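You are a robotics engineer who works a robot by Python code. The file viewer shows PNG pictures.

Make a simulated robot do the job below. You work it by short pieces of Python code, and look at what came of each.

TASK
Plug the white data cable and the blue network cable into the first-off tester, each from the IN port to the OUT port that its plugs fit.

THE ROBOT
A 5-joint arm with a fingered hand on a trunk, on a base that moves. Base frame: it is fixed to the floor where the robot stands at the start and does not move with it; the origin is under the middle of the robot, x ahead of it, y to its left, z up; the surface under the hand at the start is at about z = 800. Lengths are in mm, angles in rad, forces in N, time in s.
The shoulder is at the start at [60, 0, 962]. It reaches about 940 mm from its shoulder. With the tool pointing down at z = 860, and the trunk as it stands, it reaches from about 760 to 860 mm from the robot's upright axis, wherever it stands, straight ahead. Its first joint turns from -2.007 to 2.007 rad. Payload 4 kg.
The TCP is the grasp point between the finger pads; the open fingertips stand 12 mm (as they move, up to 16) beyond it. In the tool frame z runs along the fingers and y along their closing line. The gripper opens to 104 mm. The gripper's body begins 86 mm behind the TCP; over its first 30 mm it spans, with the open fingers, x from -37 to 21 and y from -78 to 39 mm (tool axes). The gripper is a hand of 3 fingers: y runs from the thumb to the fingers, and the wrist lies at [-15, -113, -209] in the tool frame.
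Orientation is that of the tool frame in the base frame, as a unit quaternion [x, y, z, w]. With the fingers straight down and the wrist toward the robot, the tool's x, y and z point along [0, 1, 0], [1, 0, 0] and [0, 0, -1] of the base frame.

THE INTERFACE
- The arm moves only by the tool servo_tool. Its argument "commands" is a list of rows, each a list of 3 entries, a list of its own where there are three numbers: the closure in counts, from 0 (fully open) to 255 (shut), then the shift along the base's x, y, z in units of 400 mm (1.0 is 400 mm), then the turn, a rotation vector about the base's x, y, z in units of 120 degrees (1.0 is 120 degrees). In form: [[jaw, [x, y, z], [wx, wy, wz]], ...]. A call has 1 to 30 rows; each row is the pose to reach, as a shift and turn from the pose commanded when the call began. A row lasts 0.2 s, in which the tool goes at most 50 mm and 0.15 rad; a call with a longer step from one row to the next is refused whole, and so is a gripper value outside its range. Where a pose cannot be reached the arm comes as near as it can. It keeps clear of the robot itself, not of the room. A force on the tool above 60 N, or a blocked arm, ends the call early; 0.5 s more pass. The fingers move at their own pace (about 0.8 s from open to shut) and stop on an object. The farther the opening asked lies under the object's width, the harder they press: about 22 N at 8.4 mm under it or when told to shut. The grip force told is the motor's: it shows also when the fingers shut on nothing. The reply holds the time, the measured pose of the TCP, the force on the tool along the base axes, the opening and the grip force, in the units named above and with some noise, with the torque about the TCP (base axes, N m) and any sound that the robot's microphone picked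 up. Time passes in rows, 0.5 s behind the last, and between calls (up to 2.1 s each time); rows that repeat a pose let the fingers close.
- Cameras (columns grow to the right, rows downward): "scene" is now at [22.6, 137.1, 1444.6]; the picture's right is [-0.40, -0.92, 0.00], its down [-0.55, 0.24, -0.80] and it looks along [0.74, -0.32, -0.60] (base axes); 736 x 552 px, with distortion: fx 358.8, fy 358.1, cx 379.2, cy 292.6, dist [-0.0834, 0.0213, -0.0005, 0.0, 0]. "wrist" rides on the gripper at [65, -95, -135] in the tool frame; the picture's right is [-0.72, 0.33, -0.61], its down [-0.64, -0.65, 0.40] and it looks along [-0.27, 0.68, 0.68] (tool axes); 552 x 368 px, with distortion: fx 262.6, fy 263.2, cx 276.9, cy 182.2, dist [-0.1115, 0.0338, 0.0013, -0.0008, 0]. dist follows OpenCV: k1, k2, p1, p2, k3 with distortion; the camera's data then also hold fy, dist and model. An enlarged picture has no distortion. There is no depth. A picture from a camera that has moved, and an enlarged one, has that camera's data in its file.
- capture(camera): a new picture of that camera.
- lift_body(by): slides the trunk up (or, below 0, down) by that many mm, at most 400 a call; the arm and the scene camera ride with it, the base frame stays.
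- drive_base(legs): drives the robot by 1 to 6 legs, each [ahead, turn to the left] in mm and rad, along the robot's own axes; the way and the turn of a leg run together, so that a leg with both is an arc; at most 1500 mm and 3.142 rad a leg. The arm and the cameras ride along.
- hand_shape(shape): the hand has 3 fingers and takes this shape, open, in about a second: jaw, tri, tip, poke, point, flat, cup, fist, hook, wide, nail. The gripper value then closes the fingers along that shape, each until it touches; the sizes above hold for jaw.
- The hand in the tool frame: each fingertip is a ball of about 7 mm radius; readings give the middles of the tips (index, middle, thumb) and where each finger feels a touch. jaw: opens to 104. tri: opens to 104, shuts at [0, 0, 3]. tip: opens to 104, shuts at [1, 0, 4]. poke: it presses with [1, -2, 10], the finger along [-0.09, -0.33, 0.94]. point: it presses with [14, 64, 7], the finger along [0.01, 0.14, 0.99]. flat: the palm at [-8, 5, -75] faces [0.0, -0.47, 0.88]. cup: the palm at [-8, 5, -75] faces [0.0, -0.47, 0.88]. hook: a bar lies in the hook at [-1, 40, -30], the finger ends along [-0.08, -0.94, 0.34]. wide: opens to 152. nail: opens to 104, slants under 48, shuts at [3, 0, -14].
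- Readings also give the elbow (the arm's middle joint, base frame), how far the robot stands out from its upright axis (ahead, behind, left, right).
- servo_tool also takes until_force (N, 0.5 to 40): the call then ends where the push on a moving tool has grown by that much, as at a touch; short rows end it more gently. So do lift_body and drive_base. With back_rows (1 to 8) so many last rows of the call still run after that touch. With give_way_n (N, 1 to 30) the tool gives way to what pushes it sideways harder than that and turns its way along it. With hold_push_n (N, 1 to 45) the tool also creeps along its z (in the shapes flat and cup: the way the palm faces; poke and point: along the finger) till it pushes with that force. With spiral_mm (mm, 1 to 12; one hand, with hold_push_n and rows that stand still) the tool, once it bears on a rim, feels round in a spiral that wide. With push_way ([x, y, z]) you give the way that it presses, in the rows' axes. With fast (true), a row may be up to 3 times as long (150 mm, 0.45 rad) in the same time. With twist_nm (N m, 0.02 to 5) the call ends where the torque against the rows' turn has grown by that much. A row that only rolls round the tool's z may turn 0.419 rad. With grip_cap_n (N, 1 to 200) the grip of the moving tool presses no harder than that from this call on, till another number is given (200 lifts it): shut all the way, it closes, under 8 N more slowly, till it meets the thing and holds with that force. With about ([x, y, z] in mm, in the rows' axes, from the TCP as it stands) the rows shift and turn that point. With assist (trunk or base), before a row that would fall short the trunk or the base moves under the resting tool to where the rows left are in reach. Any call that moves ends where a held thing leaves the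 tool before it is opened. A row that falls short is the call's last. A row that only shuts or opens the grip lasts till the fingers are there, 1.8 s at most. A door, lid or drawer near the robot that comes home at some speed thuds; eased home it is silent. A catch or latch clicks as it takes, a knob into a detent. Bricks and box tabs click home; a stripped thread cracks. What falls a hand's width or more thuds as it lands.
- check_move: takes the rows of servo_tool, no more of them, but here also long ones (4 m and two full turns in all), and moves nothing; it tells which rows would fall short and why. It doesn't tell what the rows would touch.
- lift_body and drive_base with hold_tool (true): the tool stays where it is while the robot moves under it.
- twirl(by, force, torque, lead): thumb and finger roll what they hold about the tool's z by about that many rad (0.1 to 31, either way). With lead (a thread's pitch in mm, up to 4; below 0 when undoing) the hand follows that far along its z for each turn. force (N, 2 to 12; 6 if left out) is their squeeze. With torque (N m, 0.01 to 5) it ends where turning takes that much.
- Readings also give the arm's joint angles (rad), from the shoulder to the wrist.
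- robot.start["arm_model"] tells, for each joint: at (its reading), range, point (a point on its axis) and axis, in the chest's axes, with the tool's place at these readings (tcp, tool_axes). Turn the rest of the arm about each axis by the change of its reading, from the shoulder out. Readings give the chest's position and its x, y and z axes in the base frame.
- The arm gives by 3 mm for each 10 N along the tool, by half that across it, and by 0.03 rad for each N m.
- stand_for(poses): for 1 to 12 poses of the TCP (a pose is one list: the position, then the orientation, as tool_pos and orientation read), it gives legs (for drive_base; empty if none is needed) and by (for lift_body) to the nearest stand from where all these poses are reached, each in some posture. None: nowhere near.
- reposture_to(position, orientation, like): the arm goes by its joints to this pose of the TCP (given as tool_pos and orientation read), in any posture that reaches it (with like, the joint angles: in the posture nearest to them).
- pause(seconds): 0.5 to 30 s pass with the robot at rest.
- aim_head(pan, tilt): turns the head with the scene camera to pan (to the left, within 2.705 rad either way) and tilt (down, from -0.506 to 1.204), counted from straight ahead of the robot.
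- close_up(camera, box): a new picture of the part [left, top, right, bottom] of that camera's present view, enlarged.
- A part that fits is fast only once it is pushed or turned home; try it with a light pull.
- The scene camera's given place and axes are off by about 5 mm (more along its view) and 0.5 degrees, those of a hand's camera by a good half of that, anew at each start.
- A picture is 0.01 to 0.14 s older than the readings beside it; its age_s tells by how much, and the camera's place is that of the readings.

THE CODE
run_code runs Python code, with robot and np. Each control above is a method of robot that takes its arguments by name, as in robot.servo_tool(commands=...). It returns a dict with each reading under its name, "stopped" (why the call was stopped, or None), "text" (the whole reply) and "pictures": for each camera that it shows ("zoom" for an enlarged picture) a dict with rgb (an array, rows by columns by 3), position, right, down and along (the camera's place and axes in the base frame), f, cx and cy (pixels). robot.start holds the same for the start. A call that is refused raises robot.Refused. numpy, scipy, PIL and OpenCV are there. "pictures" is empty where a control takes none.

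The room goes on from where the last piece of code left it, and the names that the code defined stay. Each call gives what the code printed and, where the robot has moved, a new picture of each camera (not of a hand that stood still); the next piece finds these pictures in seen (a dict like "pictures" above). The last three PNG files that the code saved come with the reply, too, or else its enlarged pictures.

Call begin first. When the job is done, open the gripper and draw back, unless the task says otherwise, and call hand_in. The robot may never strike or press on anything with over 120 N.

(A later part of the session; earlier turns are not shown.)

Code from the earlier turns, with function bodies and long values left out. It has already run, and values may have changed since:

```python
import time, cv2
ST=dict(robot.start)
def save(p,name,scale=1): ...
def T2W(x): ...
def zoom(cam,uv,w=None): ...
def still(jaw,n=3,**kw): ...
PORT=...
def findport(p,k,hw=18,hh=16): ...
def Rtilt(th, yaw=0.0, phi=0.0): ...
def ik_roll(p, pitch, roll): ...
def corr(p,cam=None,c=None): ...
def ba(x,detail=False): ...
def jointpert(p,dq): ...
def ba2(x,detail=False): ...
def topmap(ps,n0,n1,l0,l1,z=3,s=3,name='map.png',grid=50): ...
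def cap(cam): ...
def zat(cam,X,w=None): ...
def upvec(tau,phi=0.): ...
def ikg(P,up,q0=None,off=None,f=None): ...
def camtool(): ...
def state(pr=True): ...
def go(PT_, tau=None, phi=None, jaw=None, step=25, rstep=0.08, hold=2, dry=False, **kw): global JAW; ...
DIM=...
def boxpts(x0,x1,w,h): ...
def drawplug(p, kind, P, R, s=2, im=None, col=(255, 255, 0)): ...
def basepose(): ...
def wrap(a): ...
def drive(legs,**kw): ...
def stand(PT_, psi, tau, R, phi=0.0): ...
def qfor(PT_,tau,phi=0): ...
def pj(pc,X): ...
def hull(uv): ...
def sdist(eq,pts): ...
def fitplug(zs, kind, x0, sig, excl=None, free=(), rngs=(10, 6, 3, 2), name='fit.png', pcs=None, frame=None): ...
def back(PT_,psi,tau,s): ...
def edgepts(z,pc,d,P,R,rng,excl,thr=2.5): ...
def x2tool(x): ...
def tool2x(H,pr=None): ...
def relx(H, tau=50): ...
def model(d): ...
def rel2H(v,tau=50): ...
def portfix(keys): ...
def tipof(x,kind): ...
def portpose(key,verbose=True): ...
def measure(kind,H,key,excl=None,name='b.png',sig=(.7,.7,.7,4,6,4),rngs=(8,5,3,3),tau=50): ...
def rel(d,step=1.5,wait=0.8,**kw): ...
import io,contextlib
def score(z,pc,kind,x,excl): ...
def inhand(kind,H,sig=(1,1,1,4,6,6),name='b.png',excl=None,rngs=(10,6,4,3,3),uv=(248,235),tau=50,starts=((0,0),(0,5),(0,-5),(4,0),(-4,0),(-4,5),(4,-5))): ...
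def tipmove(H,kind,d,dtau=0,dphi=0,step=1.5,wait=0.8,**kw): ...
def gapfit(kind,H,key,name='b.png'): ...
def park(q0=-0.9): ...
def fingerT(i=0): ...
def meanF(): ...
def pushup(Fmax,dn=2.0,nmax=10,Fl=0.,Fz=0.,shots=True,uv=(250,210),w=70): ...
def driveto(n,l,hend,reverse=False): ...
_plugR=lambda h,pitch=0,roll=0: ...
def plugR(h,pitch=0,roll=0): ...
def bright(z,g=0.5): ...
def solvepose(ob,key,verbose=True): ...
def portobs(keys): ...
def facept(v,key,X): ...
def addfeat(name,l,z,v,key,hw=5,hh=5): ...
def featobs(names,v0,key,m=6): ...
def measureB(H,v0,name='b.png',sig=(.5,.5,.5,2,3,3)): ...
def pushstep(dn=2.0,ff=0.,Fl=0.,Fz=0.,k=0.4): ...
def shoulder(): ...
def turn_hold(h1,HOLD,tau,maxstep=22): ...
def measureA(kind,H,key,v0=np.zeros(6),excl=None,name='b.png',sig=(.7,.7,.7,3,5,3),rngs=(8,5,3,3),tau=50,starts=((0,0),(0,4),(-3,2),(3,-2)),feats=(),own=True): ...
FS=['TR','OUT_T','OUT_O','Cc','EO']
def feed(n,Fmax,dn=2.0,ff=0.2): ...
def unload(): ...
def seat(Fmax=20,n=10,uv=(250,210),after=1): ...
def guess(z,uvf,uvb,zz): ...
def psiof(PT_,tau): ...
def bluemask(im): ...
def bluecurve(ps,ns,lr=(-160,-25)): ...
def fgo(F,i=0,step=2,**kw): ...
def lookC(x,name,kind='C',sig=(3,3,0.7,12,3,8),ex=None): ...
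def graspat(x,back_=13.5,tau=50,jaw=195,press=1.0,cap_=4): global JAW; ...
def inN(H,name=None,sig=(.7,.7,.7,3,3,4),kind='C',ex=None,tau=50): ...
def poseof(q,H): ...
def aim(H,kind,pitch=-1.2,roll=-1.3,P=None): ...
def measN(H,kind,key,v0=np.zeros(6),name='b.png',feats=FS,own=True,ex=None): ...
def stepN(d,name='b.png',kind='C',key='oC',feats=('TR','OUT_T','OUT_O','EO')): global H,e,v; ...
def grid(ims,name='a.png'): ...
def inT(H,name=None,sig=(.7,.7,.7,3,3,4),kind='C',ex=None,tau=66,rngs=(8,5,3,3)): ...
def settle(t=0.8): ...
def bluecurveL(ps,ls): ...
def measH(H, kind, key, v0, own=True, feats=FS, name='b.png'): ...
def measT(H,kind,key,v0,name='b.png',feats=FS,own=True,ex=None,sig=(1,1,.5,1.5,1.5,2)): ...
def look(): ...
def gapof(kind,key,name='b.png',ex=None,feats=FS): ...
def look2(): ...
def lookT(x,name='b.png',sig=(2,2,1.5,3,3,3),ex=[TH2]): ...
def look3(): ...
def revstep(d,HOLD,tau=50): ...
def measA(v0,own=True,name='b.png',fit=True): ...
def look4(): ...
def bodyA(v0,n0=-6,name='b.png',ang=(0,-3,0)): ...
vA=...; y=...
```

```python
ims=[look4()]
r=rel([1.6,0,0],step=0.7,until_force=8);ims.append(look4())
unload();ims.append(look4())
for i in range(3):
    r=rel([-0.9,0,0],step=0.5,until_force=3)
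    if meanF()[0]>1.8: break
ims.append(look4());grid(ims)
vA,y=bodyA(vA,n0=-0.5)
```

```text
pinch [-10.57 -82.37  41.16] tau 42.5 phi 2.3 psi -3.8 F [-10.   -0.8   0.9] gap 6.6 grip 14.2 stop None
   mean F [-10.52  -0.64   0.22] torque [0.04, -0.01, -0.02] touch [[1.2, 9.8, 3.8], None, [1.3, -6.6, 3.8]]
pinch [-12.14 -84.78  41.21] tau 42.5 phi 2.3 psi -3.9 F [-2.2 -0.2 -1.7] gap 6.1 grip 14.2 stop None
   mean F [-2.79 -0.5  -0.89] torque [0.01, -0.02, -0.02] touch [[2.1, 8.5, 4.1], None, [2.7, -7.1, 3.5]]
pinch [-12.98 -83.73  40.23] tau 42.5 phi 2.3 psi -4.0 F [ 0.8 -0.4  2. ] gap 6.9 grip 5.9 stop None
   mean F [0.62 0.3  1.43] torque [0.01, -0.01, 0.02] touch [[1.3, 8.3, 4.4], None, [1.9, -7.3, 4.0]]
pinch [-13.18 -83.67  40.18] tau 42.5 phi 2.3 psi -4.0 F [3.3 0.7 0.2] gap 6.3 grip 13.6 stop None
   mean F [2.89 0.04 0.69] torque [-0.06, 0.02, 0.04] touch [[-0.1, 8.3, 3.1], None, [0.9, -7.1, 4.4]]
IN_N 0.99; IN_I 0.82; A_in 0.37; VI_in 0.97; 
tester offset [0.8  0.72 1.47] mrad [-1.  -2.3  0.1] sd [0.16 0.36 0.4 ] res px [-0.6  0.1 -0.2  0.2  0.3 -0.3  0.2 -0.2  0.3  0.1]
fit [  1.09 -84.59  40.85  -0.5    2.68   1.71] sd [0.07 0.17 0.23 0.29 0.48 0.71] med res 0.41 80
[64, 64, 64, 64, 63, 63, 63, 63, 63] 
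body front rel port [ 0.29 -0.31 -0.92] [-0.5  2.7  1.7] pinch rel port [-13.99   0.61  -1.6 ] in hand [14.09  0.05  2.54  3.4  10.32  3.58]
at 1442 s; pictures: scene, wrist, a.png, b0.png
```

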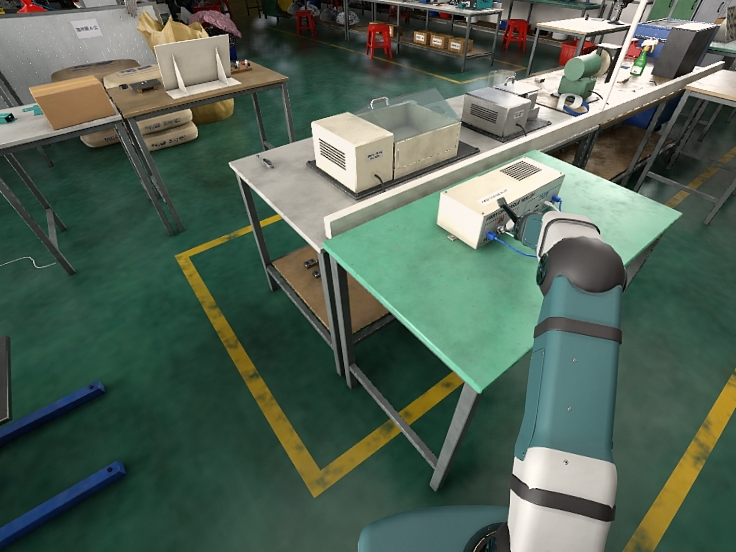

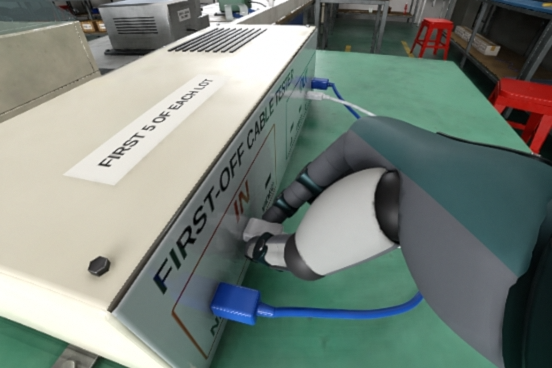

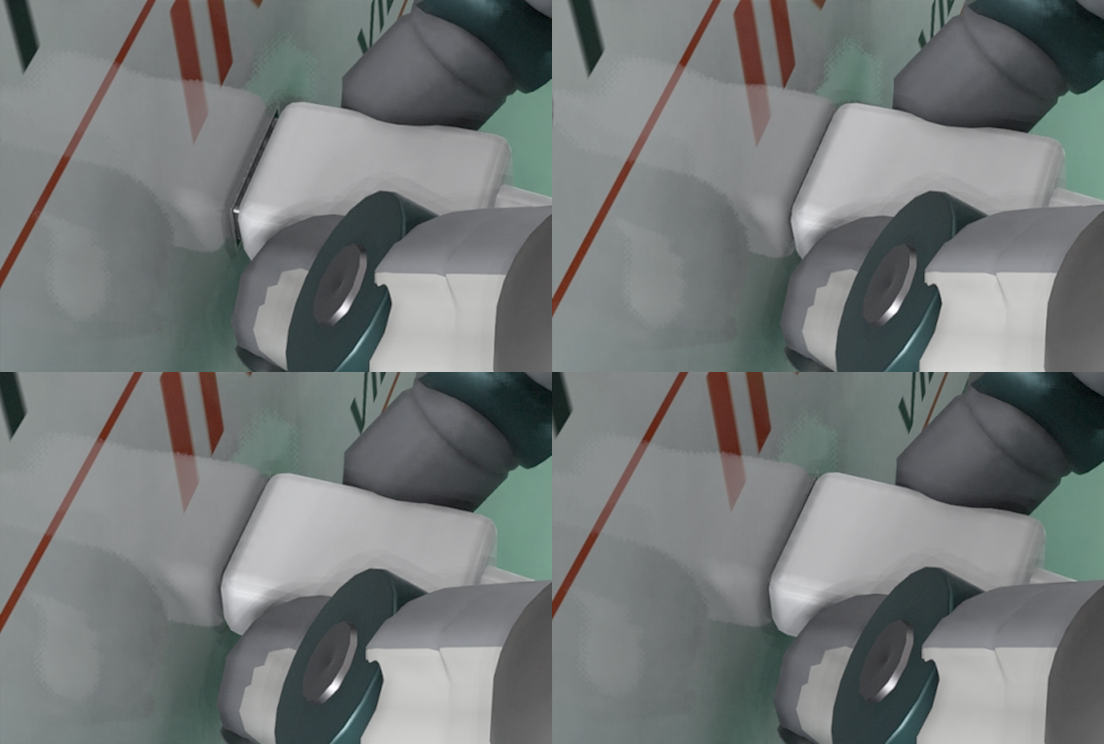

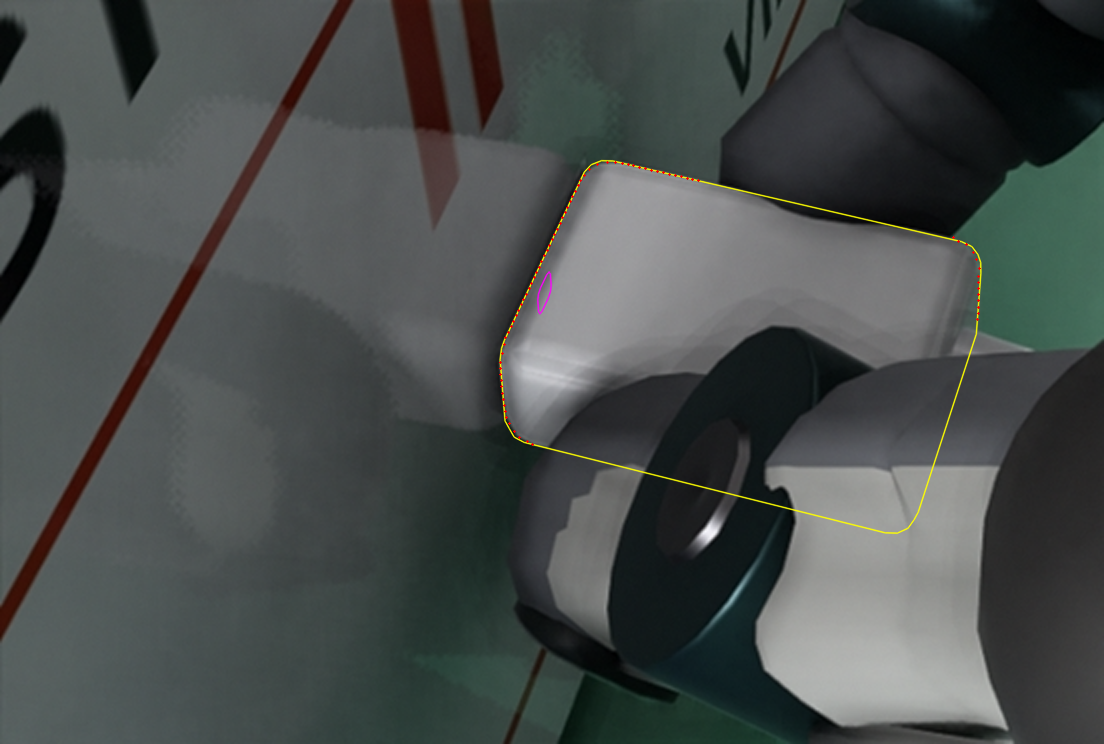

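```python
rel([1.2,0.4,0.9],step=0.7,until_force=8)
for i in range(5):
    r=rel([1.7,0.1,-0.1],step=0.7,until_force=10)
    if meanF()[0]<-12: break
vA,y=bodyA(vA,n0=0,name='a.png')
unload()
vA,y=bodyA(vA,n0=0,name='b.png')
```

```text
pinch [-13.06 -83.91  40.75] tau 42.5 phi 2.3 psi -4.0 F [0.9 0.1 0.5] gap 5.7 grip 6.2 stop None
   mean F [ 1.35 -0.01  0.09] torque [-0.03, 0.02, -0.01] touch [[-0.1, 8.8, 3.8], None, [1.0, -6.9, 3.8]]
pinch [-10.54 -82.61  40.92] tau 42.5 phi 2.3 psi -3.8 F [-1.1  0.   0.7] gap 6.2 grip 11.5 stop None
   mean F [-2.2  -0.33  0.35] torque [-0.01, 0.0, 0.01] touch [[0.5, 8.6, 3.6], None, [0.0, -7.4, 3.5]]
pinch [-10.9  -83.61  40.91] tau 42.5 phi 2.2 psi -3.9 F [-5.  -0.6 -0.4] gap 7.4 grip 14.1 stop None
   mean F [-4.59 -0.54 -0.5 ] torque [0.01, -0.01, -0.04] touch [[2.2, 9.0, 4.2], None, [1.1, -7.7, 3.8]]
pinch [-10.6  -83.31  40.67] tau 42.5 phi 2.2 psi -3.9 F [-7.4 -0.4 -0.8] gap 7.4 grip 13.9 stop None
   mean F [-7.68 -0.19 -0.37] torque [0.01, 0.02, -0.01] touch [[3.0, 9.0, 4.6], None, [0.9, -6.1, 3.6]]
pinch [ -9.97 -83.6   40.29] tau 42.4 phi 2.2 psi -3.8 F [-11.1  -0.   -0.1] gap 7.2 grip 14.0 stop None
   mean F [-11.     0.21  -0.31] torque [0.0, 0.05, 0.0] touch [[0.8, 9.0, 3.9], None, [1.0, -6.7, 4.2]]
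pinch [ -8.84 -81.97  40.4 ] tau 42.3 phi 2.1 psi -3.6 F [-14.4  -0.1  -0.3] gap 7.4 grip 14.0 stop None
   mean F [-13.98   0.2   -0.18] torque [-0.01, 0.05, -0.01] touch [[1.5, 9.9, 4.0], None, [1.0, -6.0, 4.5]]
IN_N 0.97; IN_I 0.8; A_in 0.31; VI_in 0.78; 
tester offset [2.15 1.76 1.03] mrad [-2.   0.3 -0.5] sd [0.56 1.3  1.35] res px [-0.  0.  0. -0.]
fit [  2.49 -83.34  40.8    0.45   0.34  -0.13] sd [0.06 0.17 0.22 0.31 0.47 0.8 ] med res 0.43 67
[57, 57, 56, 56, 56, 56, 56, 56, 56] 
body front rel port [ 0.34 -0.1  -0.52] [ 0.5  0.3 -0.1] pinch rel port [-10.98   1.27  -0.92] in hand [11.24 -0.66  1.91  4.13  8.21  1.4 ]
pinch [-11.15 -83.89  40.11] tau 42.4 phi 2.4 psi -3.8 F [-3.7  1.7  0.2] gap 7.5 grip 13.7 stop None
   mean F [-3.72  1.76 -0.43] torque [0.01, 0.02, 0.04] touch [[2.2, 8.9, 3.6], None, [2.9, -7.2, 3.7]]
pinch [-12.12 -83.85  40.15] tau 42.3 phi 2.5 psi -3.8 F [-1.   2.1 -1.2] gap 7.5 grip 14.0 stop None
   mean F [-0.42  1.11 -1.62] torque [-0.01, 0.02, 0.08] touch [[2.4, 9.1, 4.0], None, [2.6, -7.4, 4.6]]
IN_N 0.99; IN_I 0.83; A_in 0.4; VI_in 0.9; 
tester offset [1.45 0.02 1.25] mrad [-3.9 -0.6 -0.7] sd [0.16 0.36 0.39] res px [-0.6  0.   0.1 -0.   0.1 -0.1  0.2  0.1]
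fit [  1.83 -85.29  40.81  -0.51  -0.68   1.54] sd [0.07 0.16 0.21 0.3  0.81 0.67] med res 0.39 70
[62, 62, 62, 62, 62, 62, 62, 62, 61] 
body front rel port [ 0.38 -0.31 -0.74] [-0.5 -0.7  1.5] pinch rel port [-13.58   1.13  -1.4 ] in hand [13.81 -0.53  2.5   3.38  7.12  3.58]
at 1459 s; pictures: scene, wrist, a0.png, b0.png
```

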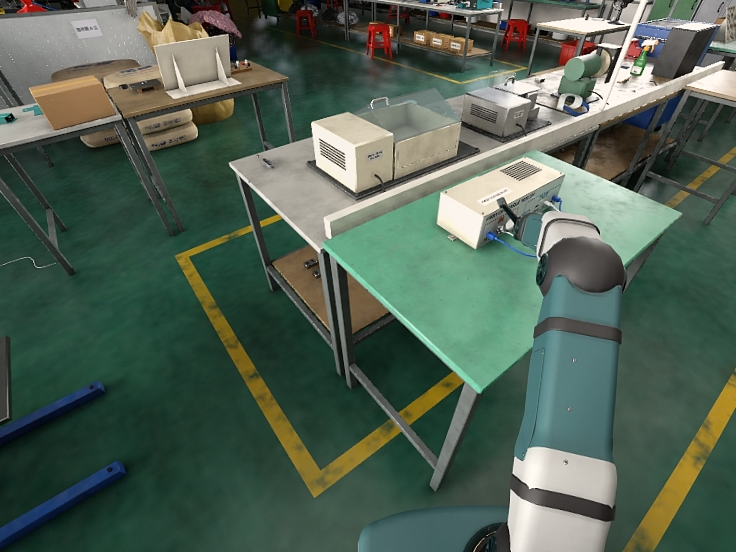

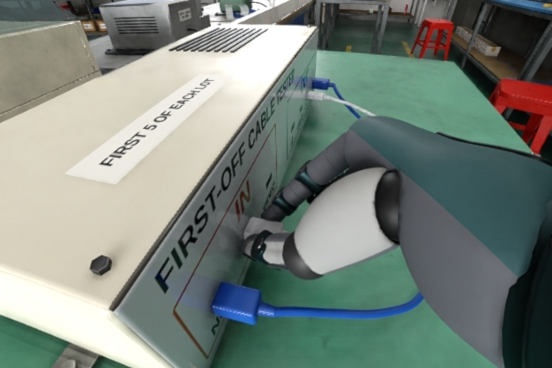

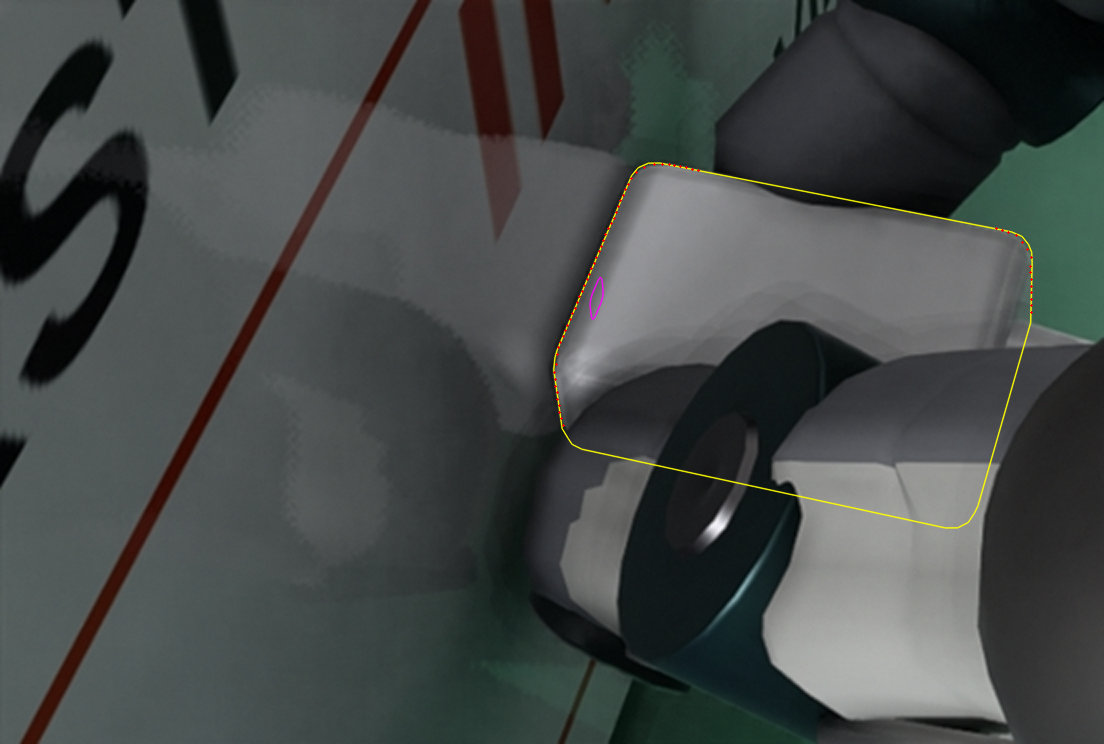

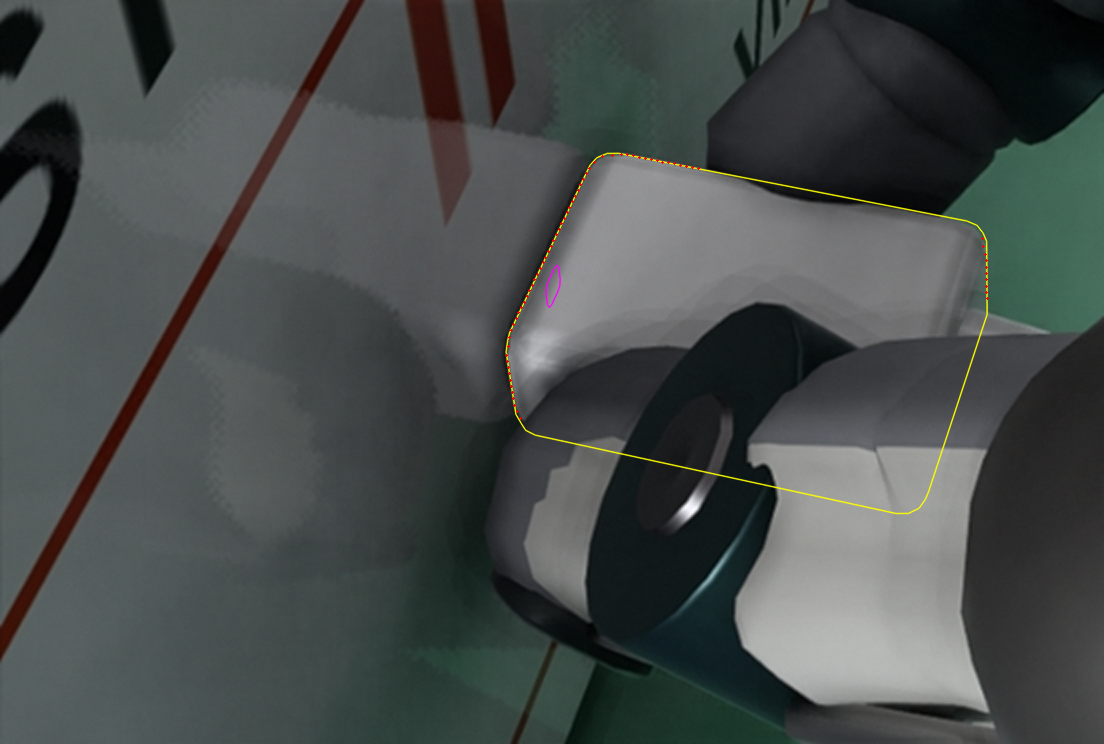

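```python
rel([0,0.3,-0.3],step=0.7,wait=0.4)
for j in (222,205,192):
    still(j,3);JAW=j;state()
rel([-6,0,8],step=2,until_force=3,wait=0.4)
rel([-14,0,22],step=4,until_force=3,wait=0.6)
save(bright(zat('wrist',T2W([-12,-85,40])),0.7),'a.png',2)
```

```text
pinch [-12.32 -83.67  39.89] tau 42.4 phi 2.5 psi -3.9 F [1.5 0.7 0.5] gap 7.5 grip 13.7 stop None
   mean F [1.78 0.52 0.01] torque [0.01, 0.0, 0.07] touch [[1.7, 9.1, 4.5], None, [2.7, -6.2, 3.8]]
pinch [-12.32 -83.86  39.59] tau 42.4 phi 2.4 psi -3.9 F [1.  0.2 0. ] gap 11.9 grip 0.0 stop None
pinch [-12.19 -83.82  39.59] tau 42.4 phi 2.4 psi -3.9 F [ 0.   0.1 -0.6] gap 19.5 grip 0.1 stop None
pinch [-12.19 -83.82  39.59] tau 42.4 phi 2.4 psi -3.9 F [ 0.   0.  -1.2] gap 23.1 grip 0.0 stop None
pinch [-19.42 -84.03  48.22] tau 42.3 phi 2.5 psi -4.2 F [ 0.3  0.  -0.1] gap 23.1 grip 0.0 stop None
   mean F [0.18 0.04 0.05] torque [-0.01, 0.02, -0.01] touch [[1.7, 9.1, 4.5], None, [2.7, -6.2, 3.8]]
pinch [-31.65 -82.9   69.75] tau 42.3 phi 2.6 psi -4.8 F [ 0.5 -0.1  0.6] gap 23.1 grip 0.0 stop None
   mean F [-0.02  0.44  0.06] torque [-0.02, 0.04, 0.02] touch [[1.7, 9.1, 4.5], None, [2.7, -6.2, 3.8]]
at 1468 s; pictures: scene, wrist, a.png
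```

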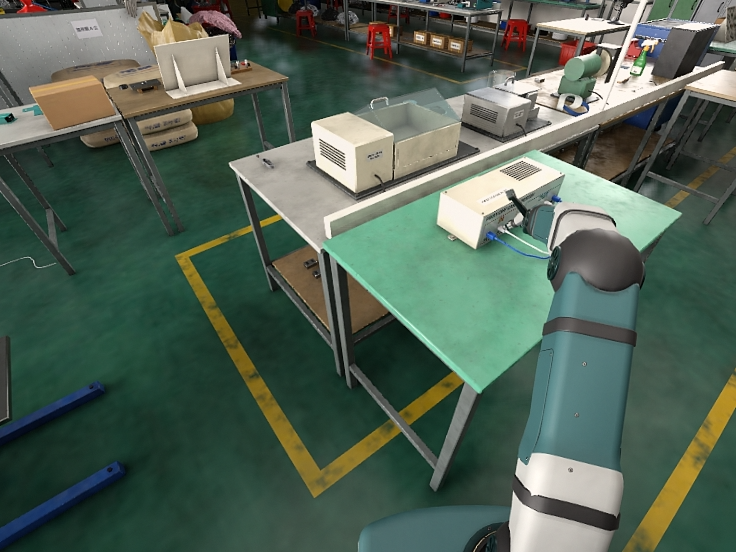

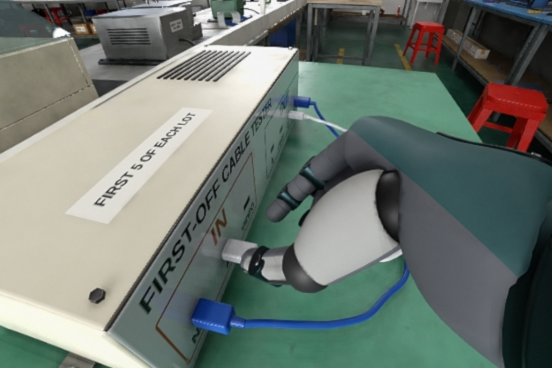

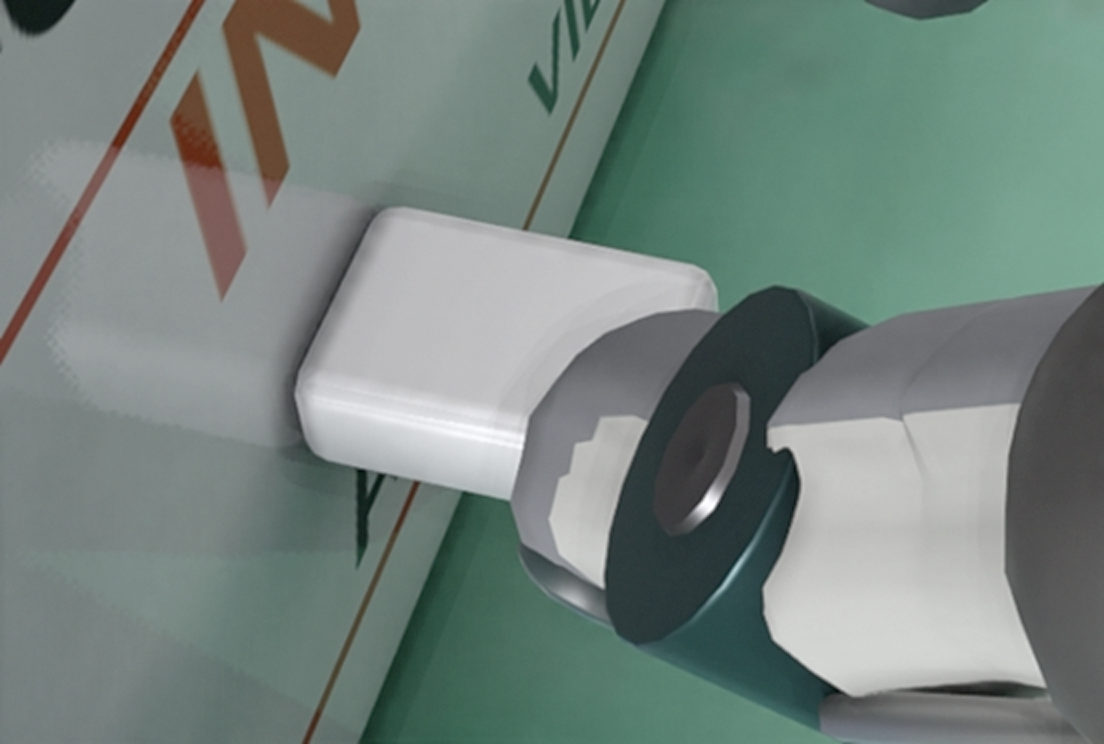

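```python
go((-30,-110,85),42,0,step=6,until_force=3);settle(0.6);state()
ims=[]
for k in ('iN','iA','oC','oN'):
    ims.append(bright(zat('wrist',T2W([-10,PORT[k][0],40])),0.7)['rgb'])
grid(ims)
save(cv2.resize(ims[2][100:270,170:400],None,fx=5,fy=5,interpolation=cv2.INTER_CUBIC),'b.png')
```

```text
pinch [ -30.68 -111.09   86.27] tau 42.2 phi -0.2 psi -7.1 F [-0.6 -0.2 -0.4] gap 23.1 grip 0.1 stop None
at 1471 s; pictures: scene, wrist, a.png, b.png
```

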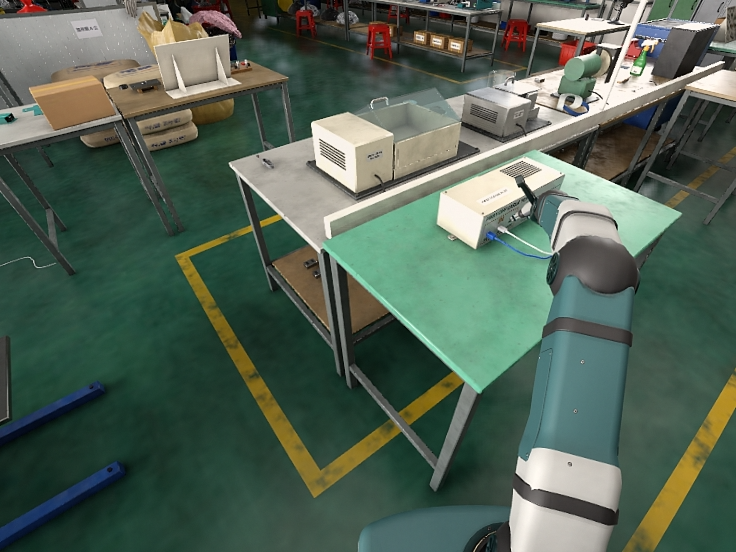

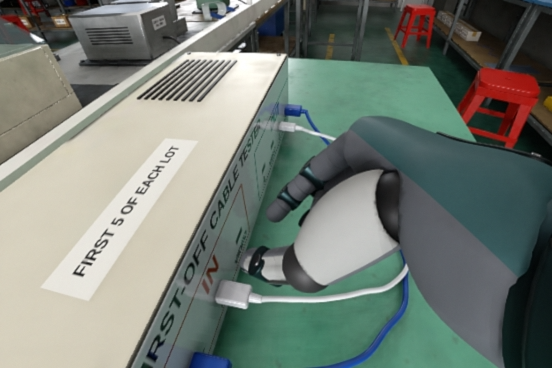

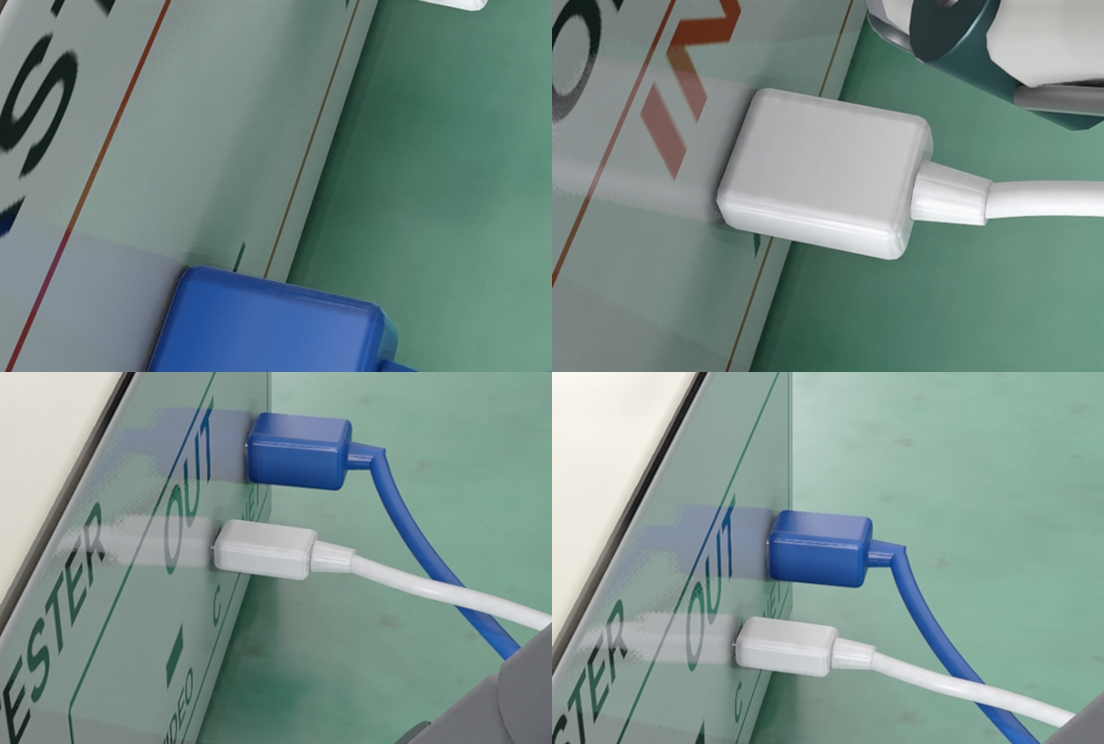

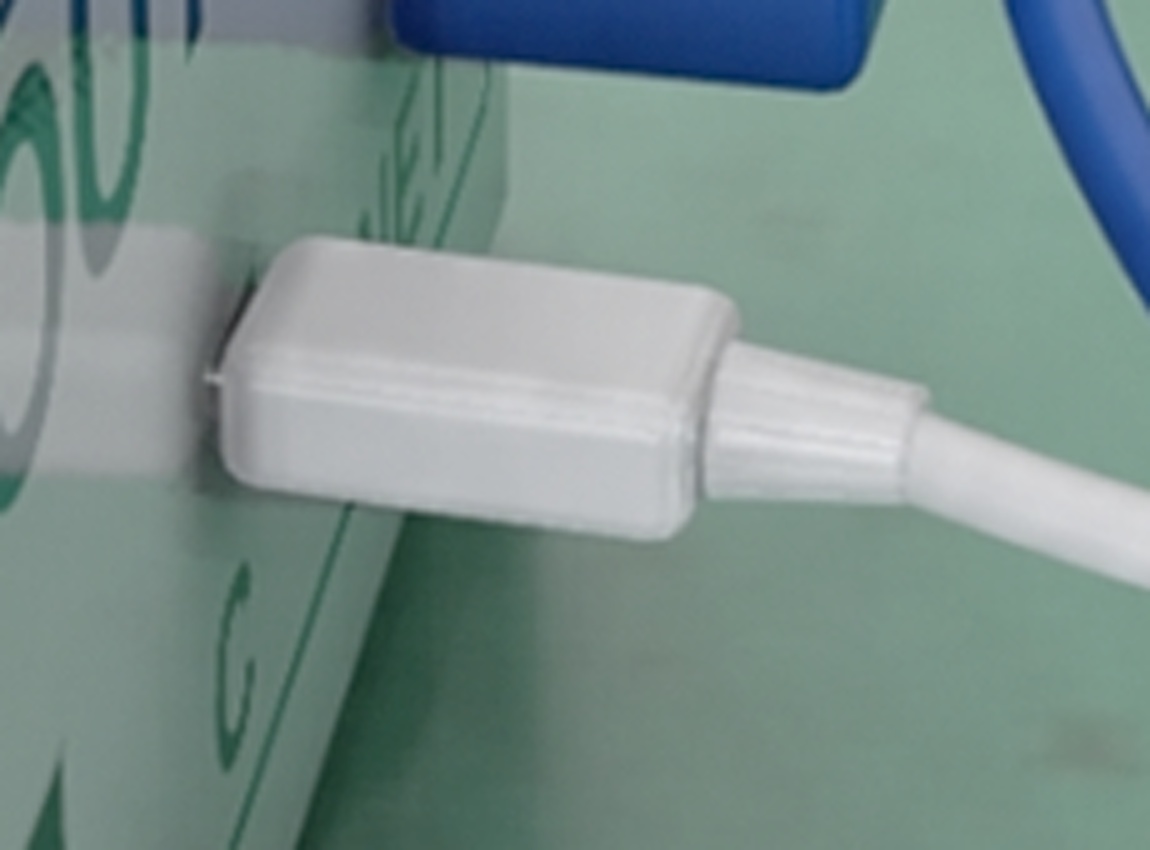

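```python
go((-70,-110,125),45,0,step=10)
HOLD=np.array([-150,-100,140.]);go(HOLD,48,0,step=15)
b,h=basepose();tgt=np.array([-676,292.]);hh=np.degrees(np.arctan2(*(tgt-b)[::-1]));D=np.linalg.norm(tgt-b);print(hh,D)
turn_hold(hh,HOLD,48)
for i in range(3):
    r=drive([[D/3,0]])
    if r['stopped']: break
    HOLD=np.array([-140,-150-40*i,140.]);go(HOLD,48,0,step=20,hold=1)
state();print(basepose(),shoulder())
```

```text
-109.59743300266413 300.40261242736057
base (array([-575.375,  575.05 ]), np.float64(-47.900723009874895)) [426.9, 376.0, -1.268] [430.1, 374.9, 961.2] None
base (array([-575.284,  575.092]), np.float64(-57.88671164708994)) [431.5, 376.6, -1.443] [430.2, 374.9, 961.2] None
base (array([-575.284,  575.092]), np.float64(-67.71113854714659)) [426.8, 374.2, -1.612] [430.2, 374.9, 961.2] None
base (array([-575.284,  575.092]), np.float64(-77.55630873944517)) [429.4, 376.8, -1.781] [430.2, 374.9, 961.2] None
base (array([-575.375,  575.05 ]), np.float64(-88.57219523831074)) [429.5, 378.5, -1.978] [430.1, 374.9, 961.2] None
base (array([-575.242,  575.001]), np.float64(-100.83872731635275)) [429.9, 374.0, -2.186] [430.2, 374.8, 961.2] None
base (array([-575.2 ,  574.91]), np.float64(-109.58825199929014)) [429.4, 372.4, -2.342] [430.2, 374.7, 961.2] None
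base (array([-610.103,  480.461]), np.float64(-109.58014970042605)) [355.6, 305.7, -2.347] [359.0, 303.5, 961.9] None
base (array([-642.881,  386.659]), np.float64(-109.56394518712442)) [286.7, 231.4, -2.344] [290.0, 232.0, 963.0] None
base (array([-677.778,  291.001]), np.float64(-109.57204742959618)) [216.0, 159.5, -2.34] [218.3, 159.7, 961.7] None
pinch [-141.74 -229.87  139.76] tau 48.1 phi -0.0 psi 2.2 F [-0.5 -0.   0.6] gap 23.2 grip 0.1 stop None
(array([-677.778,  291.001]), np.float64(-109.57204742959618)) [-697.878  234.468]
at 1503 s; pictures: scene, wrist
```

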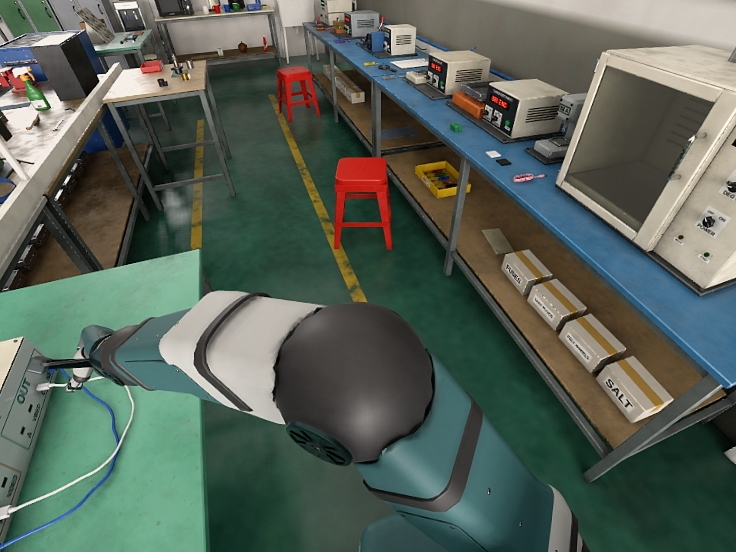

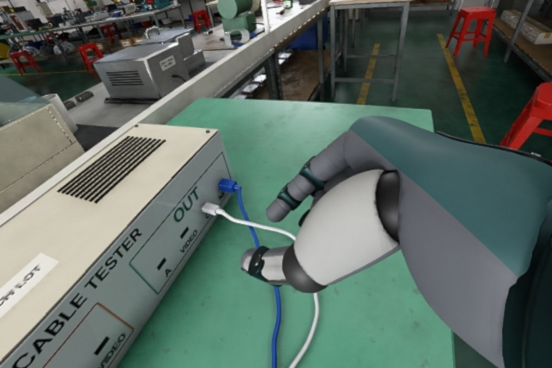

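```python
turn_hold(-35,np.array([-140,-230,140.]),48)
print(basepose(),shoulder(),psiof((-18,-315,40),48))
go((-60,-318,100),48,0,step=15);go((-34,-320,78),48,0,step=6,until_force=3);settle(0.8);state()
xC=gapof('C','oC',name='a.png')
xN=gapof('N','oN',name='b.png')
```

```text
base (array([-677.827,  290.868]), np.float64(-92.13309459738626)) [221.1, 159.6, -2.038] [218.2, 159.6, 961.7] None
base (array([-677.827,  290.868]), np.float64(-80.07187208334341)) [223.2, 158.3, -1.829] [218.2, 159.6, 961.7] None
base (array([-677.869,  290.959]), np.float64(-70.30068953332936)) [218.5, 162.2, -1.659] [218.2, 159.7, 961.7] None
base (array([-677.96 ,  290.917]), np.float64(-60.353268376629245)) [221.4, 157.0, -1.483] [218.1, 159.7, 961.7] None
base (array([-677.918,  290.827]), np.float64(-51.51857856843947)) [218.7, 160.4, -1.333] [218.1, 159.6, 961.7] None
base (array([-677.918,  290.827]), np.float64(-42.611396783680675)) [219.9, 160.5, -1.173] [218.1, 159.6, 961.7] None
base (array([-677.96 ,  290.917]), np.float64(-34.94915522665624)) [218.8, 159.2, -1.037] [218.1, 159.7, 961.7] None
(array([-677.96 ,  290.917]), np.float64(-34.977615659872136)) [-628.797  256.522] -0.47931702537021637
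pinch [ -33.15 -320.71   77.01] tau 48.1 phi -0.1 psi -1.7 F [0.2 0.2 0.5] gap 23.2 grip 0.1 stop None
TR 0.99; OUT_T 0.99; OUT_O 0.98; Cc 0.39; EO 0.98; 
tester offset [1.42 0.63 0.54] mrad [0.9 0.7 3.2] sd [0.09 0.08 0.14] res px [-0.4 -0.9  0.  -0.2 -0.1  0.4  0.3 -0.   0.2  0.7]
fit [   0.76 -314.06   40.48   -4.06    0.76    1.09] sd [0.14 0.12 0.24 0.53 1.27 1.22] med res 0.46 103
body front rel port [-0.66  0.32 -0.36] [-4.1  0.8  1.1]
TR 0.99; OUT_T 0.99; OUT_O 0.98; Cc 0.39; EO 0.98; 
tester offset [1.56 0.63 0.5 ] mrad [0.9 0.7 3.2] sd [0.09 0.08 0.12] res px [-0.4 -0.9  0.  -0.2 -0.1  0.4  0.3 -0.   0.2  0.7]
fit [   1.66 -359.54   40.23   -0.54    0.84   -0.53] sd [0.13 0.17 0.23 0.42 0.61 0.94] med res 0.96 122
body front rel port [ 0.1  -0.16 -0.57] [-0.5  0.8 -0.5]
at 1530 s; pictures: scene, wrist, a0.png, b0.png
```

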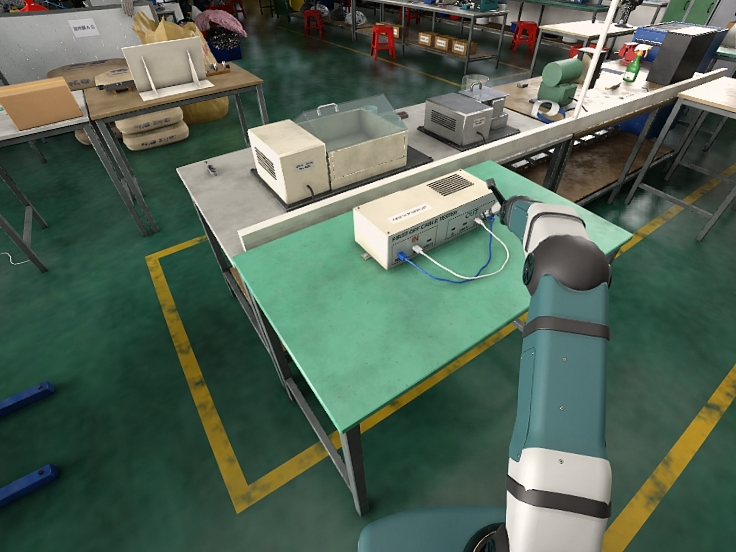

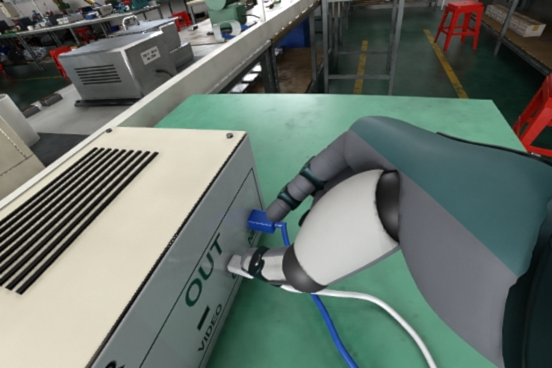

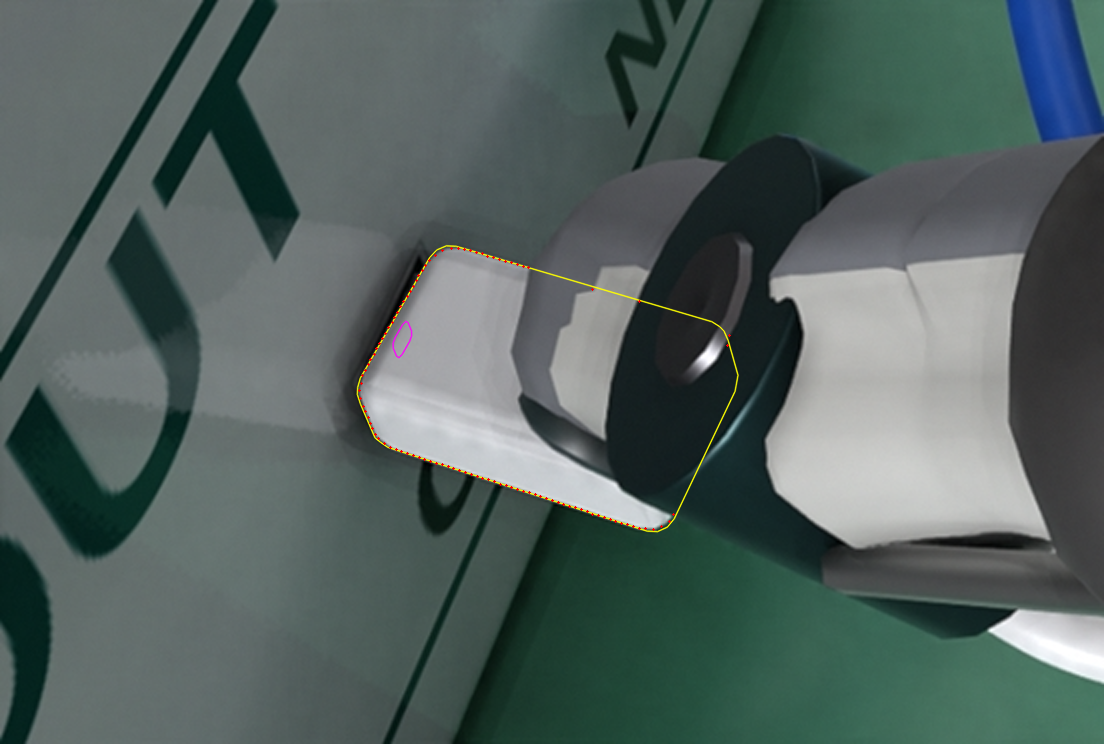

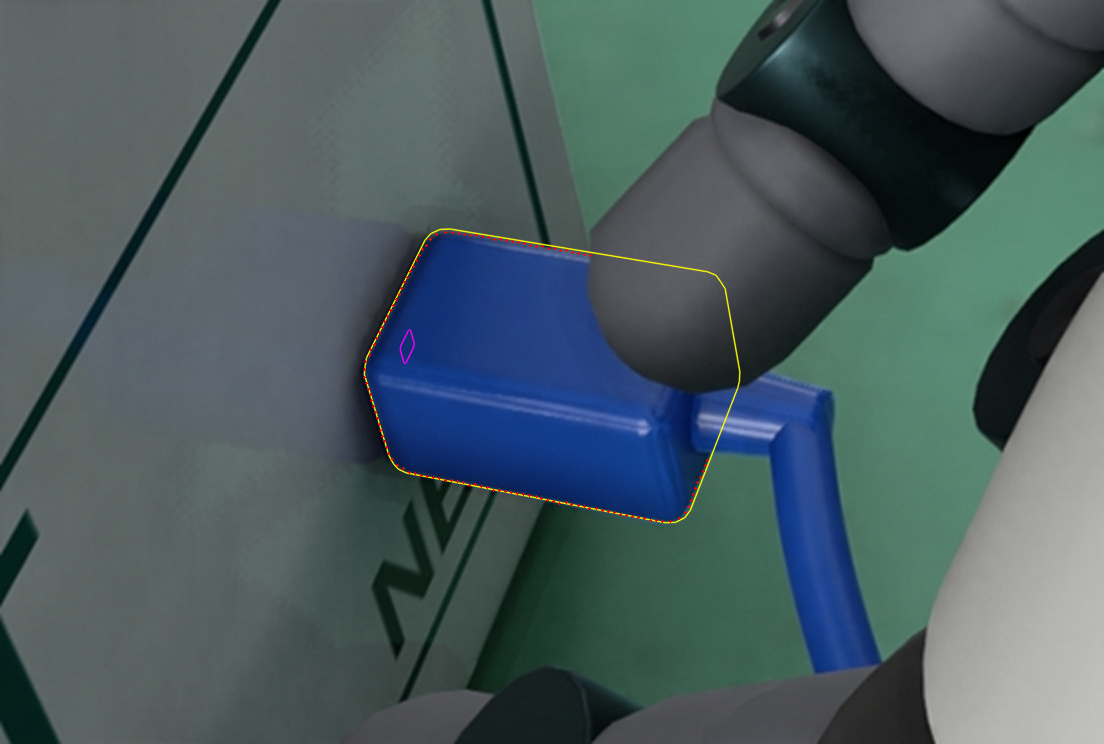

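```python
JAW=210;still(JAW,4);print(ST['fingertips'])
go((-19,-313,55),48,0,step=3,until_force=2);settle(0.8);state()
def bodyC(x0,name='b.png',ex=None):
    ob=portobs(['oA','oV'])+featobs(FS,np.r_[x0[:3]-[-0.5,-315,40.3],0,0,0],'oC');v=solvepose(ob,'oC')
    X=np.r_[0,PORT['oC'][:2]]+v[:3];z=zoom('wrist',(248,235),92);pc=corr(z)
    DIM['tmp']=dict(DIM['C'],l=0.02,c=0.01,t=0,ty=0,w=2,h=2);c=[]
    ex=ex or [[(505,470),(640,385),(720,380),(780,320),(880,365),(1104,340),(1104,744),(480,744)],[(700,0),(1104,0),(1104,170),(960,235),(700,205)]]
    for dn in (-1,0,1):
      for dh in (-3,0):
        with contextlib.redirect_stdout(io.StringIO()): y=fitplug([z],'tmp',np.r_[X+[-0.4+dn,0,0],dh,0,0],np.array([2,0.3,0.3,3,3,1.5]),name=None,rngs=(14,10,6,3,2),excl=[ex])
        c.append((score(z,pc,'tmp',y,ex),y))
    c.sort(key=lambda t:-t[0]);y=c[0][1]
    y=fitplug([z],'tmp',y,np.array([2,0.3,0.3,3,3,1.5]),name=name,rngs=(3,2),excl=[ex])
    P,_,_,_=state(False)
    print([int(a) for a,b in c],'\nbody front rel port',(y[:3]-X).round(2),y[3:6].round(1),'pinch rel port',(P-X).round(2),'rel',relx(x2tool(y),48).round(2));return y
xC=bodyC(xC);print(ST['fingertips'])
```

```text
[[-0.1, 15.9, 3.1], [-9.0, -4.6, -46.9], [-0.2, -17.2, 3.4]]
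pinch [ -18.59 -313.14   57.27] tau 48.1 phi -0.1 psi -0.5 F [ 0.7 -0.3 -0.1] gap 17.1 grip 0.1 stop None
TR 1.0; OUT_T 0.99; OUT_O 0.99; Cc 0.24; EO 0.98; 
tester offset [ 2.21 -0.08  3.2 ] mrad [-1.4  0.8  3.5] sd [0.07 0.08 0.11] res px [-0.6 -0.9  0.  -0.1 -0.3  0.1  0.4  0.2  0.3  0.6]
fit [   1.59 -314.85   43.08   -3.07    2.18    2.78] sd [0.13 0.17 0.25 0.58 0.95 1.01] med res 0.44 64
[54, 54, 54, 53, 53, 53] 
body front rel port [-0.61  0.23 -0.41] [-3.1  2.2  2.8] pinch rel port [-20.8    1.94  13.77] rel [ 20.17  -1.56 -14.22  -2.57   2.08   2.69]
[[-0.1, 15.9, 3.1], [-9.0, -4.6, -46.9], [-0.2, -17.2, 3.4]]
at 1534 s; pictures: scene, wrist, b0.png
```

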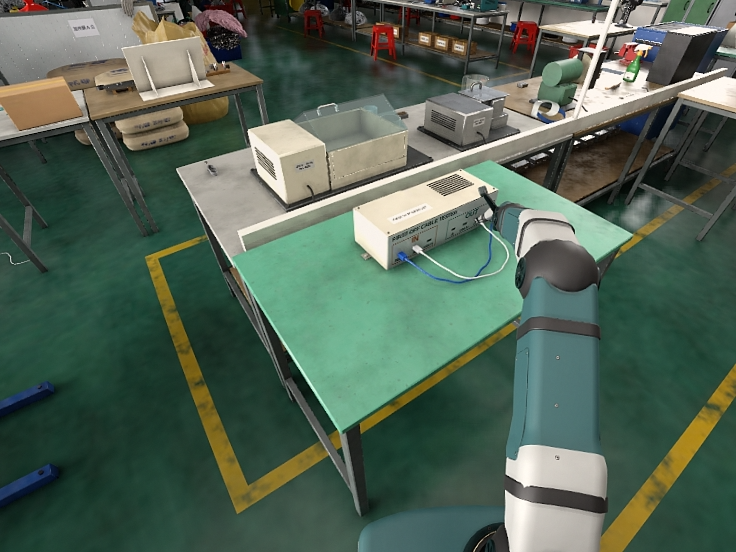

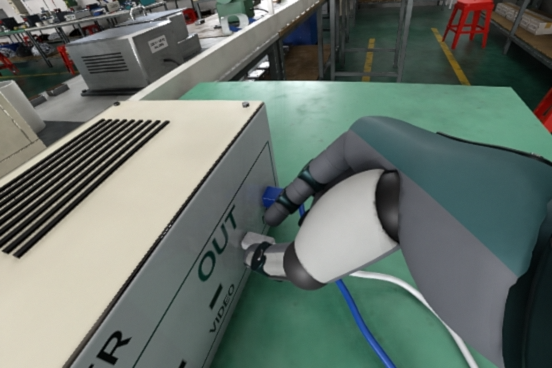

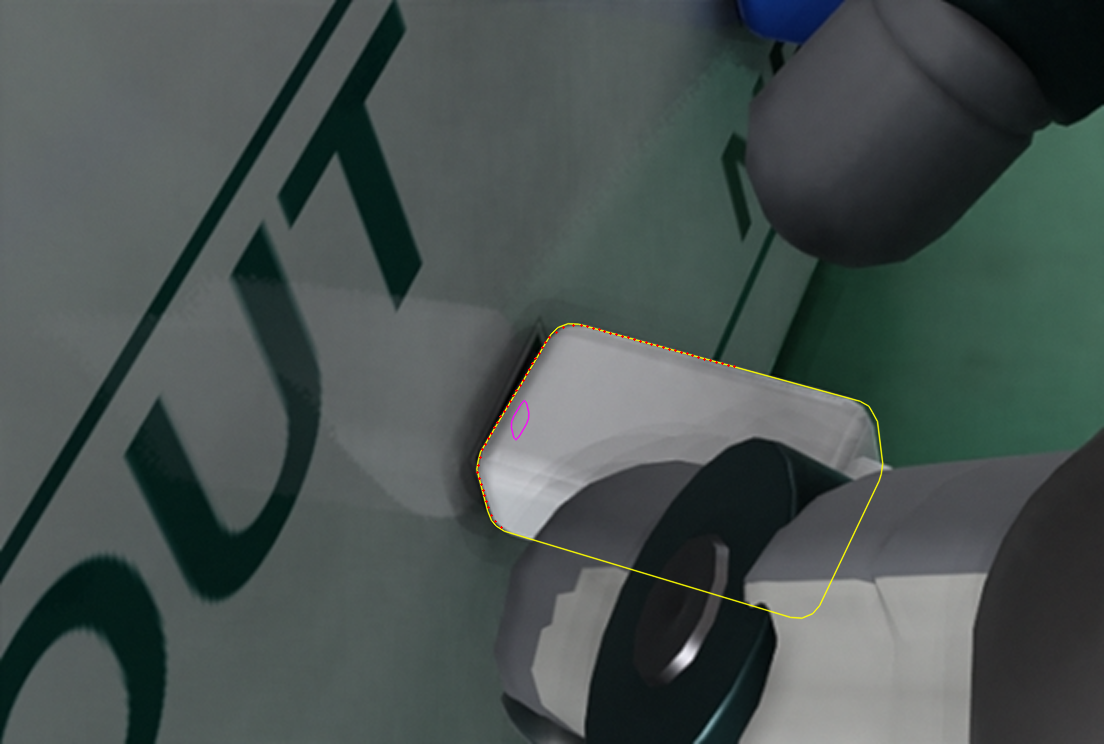

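```python
rel([4,-0.6,-8],step=1.5,until_force=2);xC=bodyC(xC,'a.png')
v=relx(x2tool(xC),48)
rel([v[0]-16,v[1]+1.0,v[2]-0.2],step=1.0,until_force=2);xC=bodyC(xC,'b.png')
```

```text
pinch [ -15.45 -313.44   46.49] tau 48.1 phi -0.2 psi -0.5 F [ 0.7  0.3 -0.5] gap 17.1 grip 0.1 stop None
   mean F [ 0.18  0.18 -0.06] torque [-0.01, 0.0, 0.04] touch [[1.7, 9.1, 4.5], None, [2.7, -6.2, 3.8]]
TR 1.0; OUT_T 0.99; OUT_O 0.99; Cc 0.25; EO 0.99; 
tester offset [1.72 0.63 0.39] mrad [-1.2 -0.3  2.1] sd [0.08 0.09 0.12] res px [-0.9 -1.  -0.  -0.3 -0.1  0.4  0.4 -0.   0.4  0.8]
fit [   1.11 -314.13   40.21   -3.33    2.08    2.44] sd [0.13 0.17 0.24 0.58 0.86 0.99] med res 0.45 89
[76, 76, 74, 74, 74, 74] 
body front rel port [-0.6   0.24 -0.48] [-3.3  2.1  2.4] pinch rel port [-17.17   0.93   5.8 ] rel [16.55 -0.56 -6.33 -2.81  1.94  2.27]
pinch [ -15.14 -312.9    40.39] tau 48.2 phi -0.2 psi -0.5 F [-0.2  0.8  0.5] gap 17.1 grip 0.0 stop None
   mean F [-0.04 -0.14 -0.05] torque [0.01, -0.01, 0.03] touch [[1.7, 9.1, 4.5], None, [2.7, -6.2, 3.8]]
TR 1.0; OUT_T 0.99; OUT_O 0.99; Cc 0.39; EO 0.99; 
tester offset [1.25 0.74 0.88] mrad [ 1.  -0.7  1.7] sd [0.06 0.07 0.09] res px [-1.1 -0.6 -0.1 -0.   0.1 -0.1  0.2  0.3  0.5  0.3]
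fit [   0.74 -314.27   40.36   -4.91   -0.2     0.21] sd [0.11 0.13 0.19 0.45 0.62 0.71] med res 0.4 107
[90, 90, 90, 90, 89, 89] 
body front rel port [-0.51 -0.01 -0.82] [-4.9 -0.2  0.2] pinch rel port [-16.39   1.35  -0.78] rel [15.9  -1.23 -0.07 -4.41 -0.36 -0.05]
at 1540 s; pictures: scene, wrist, a0.png, b0.png
```

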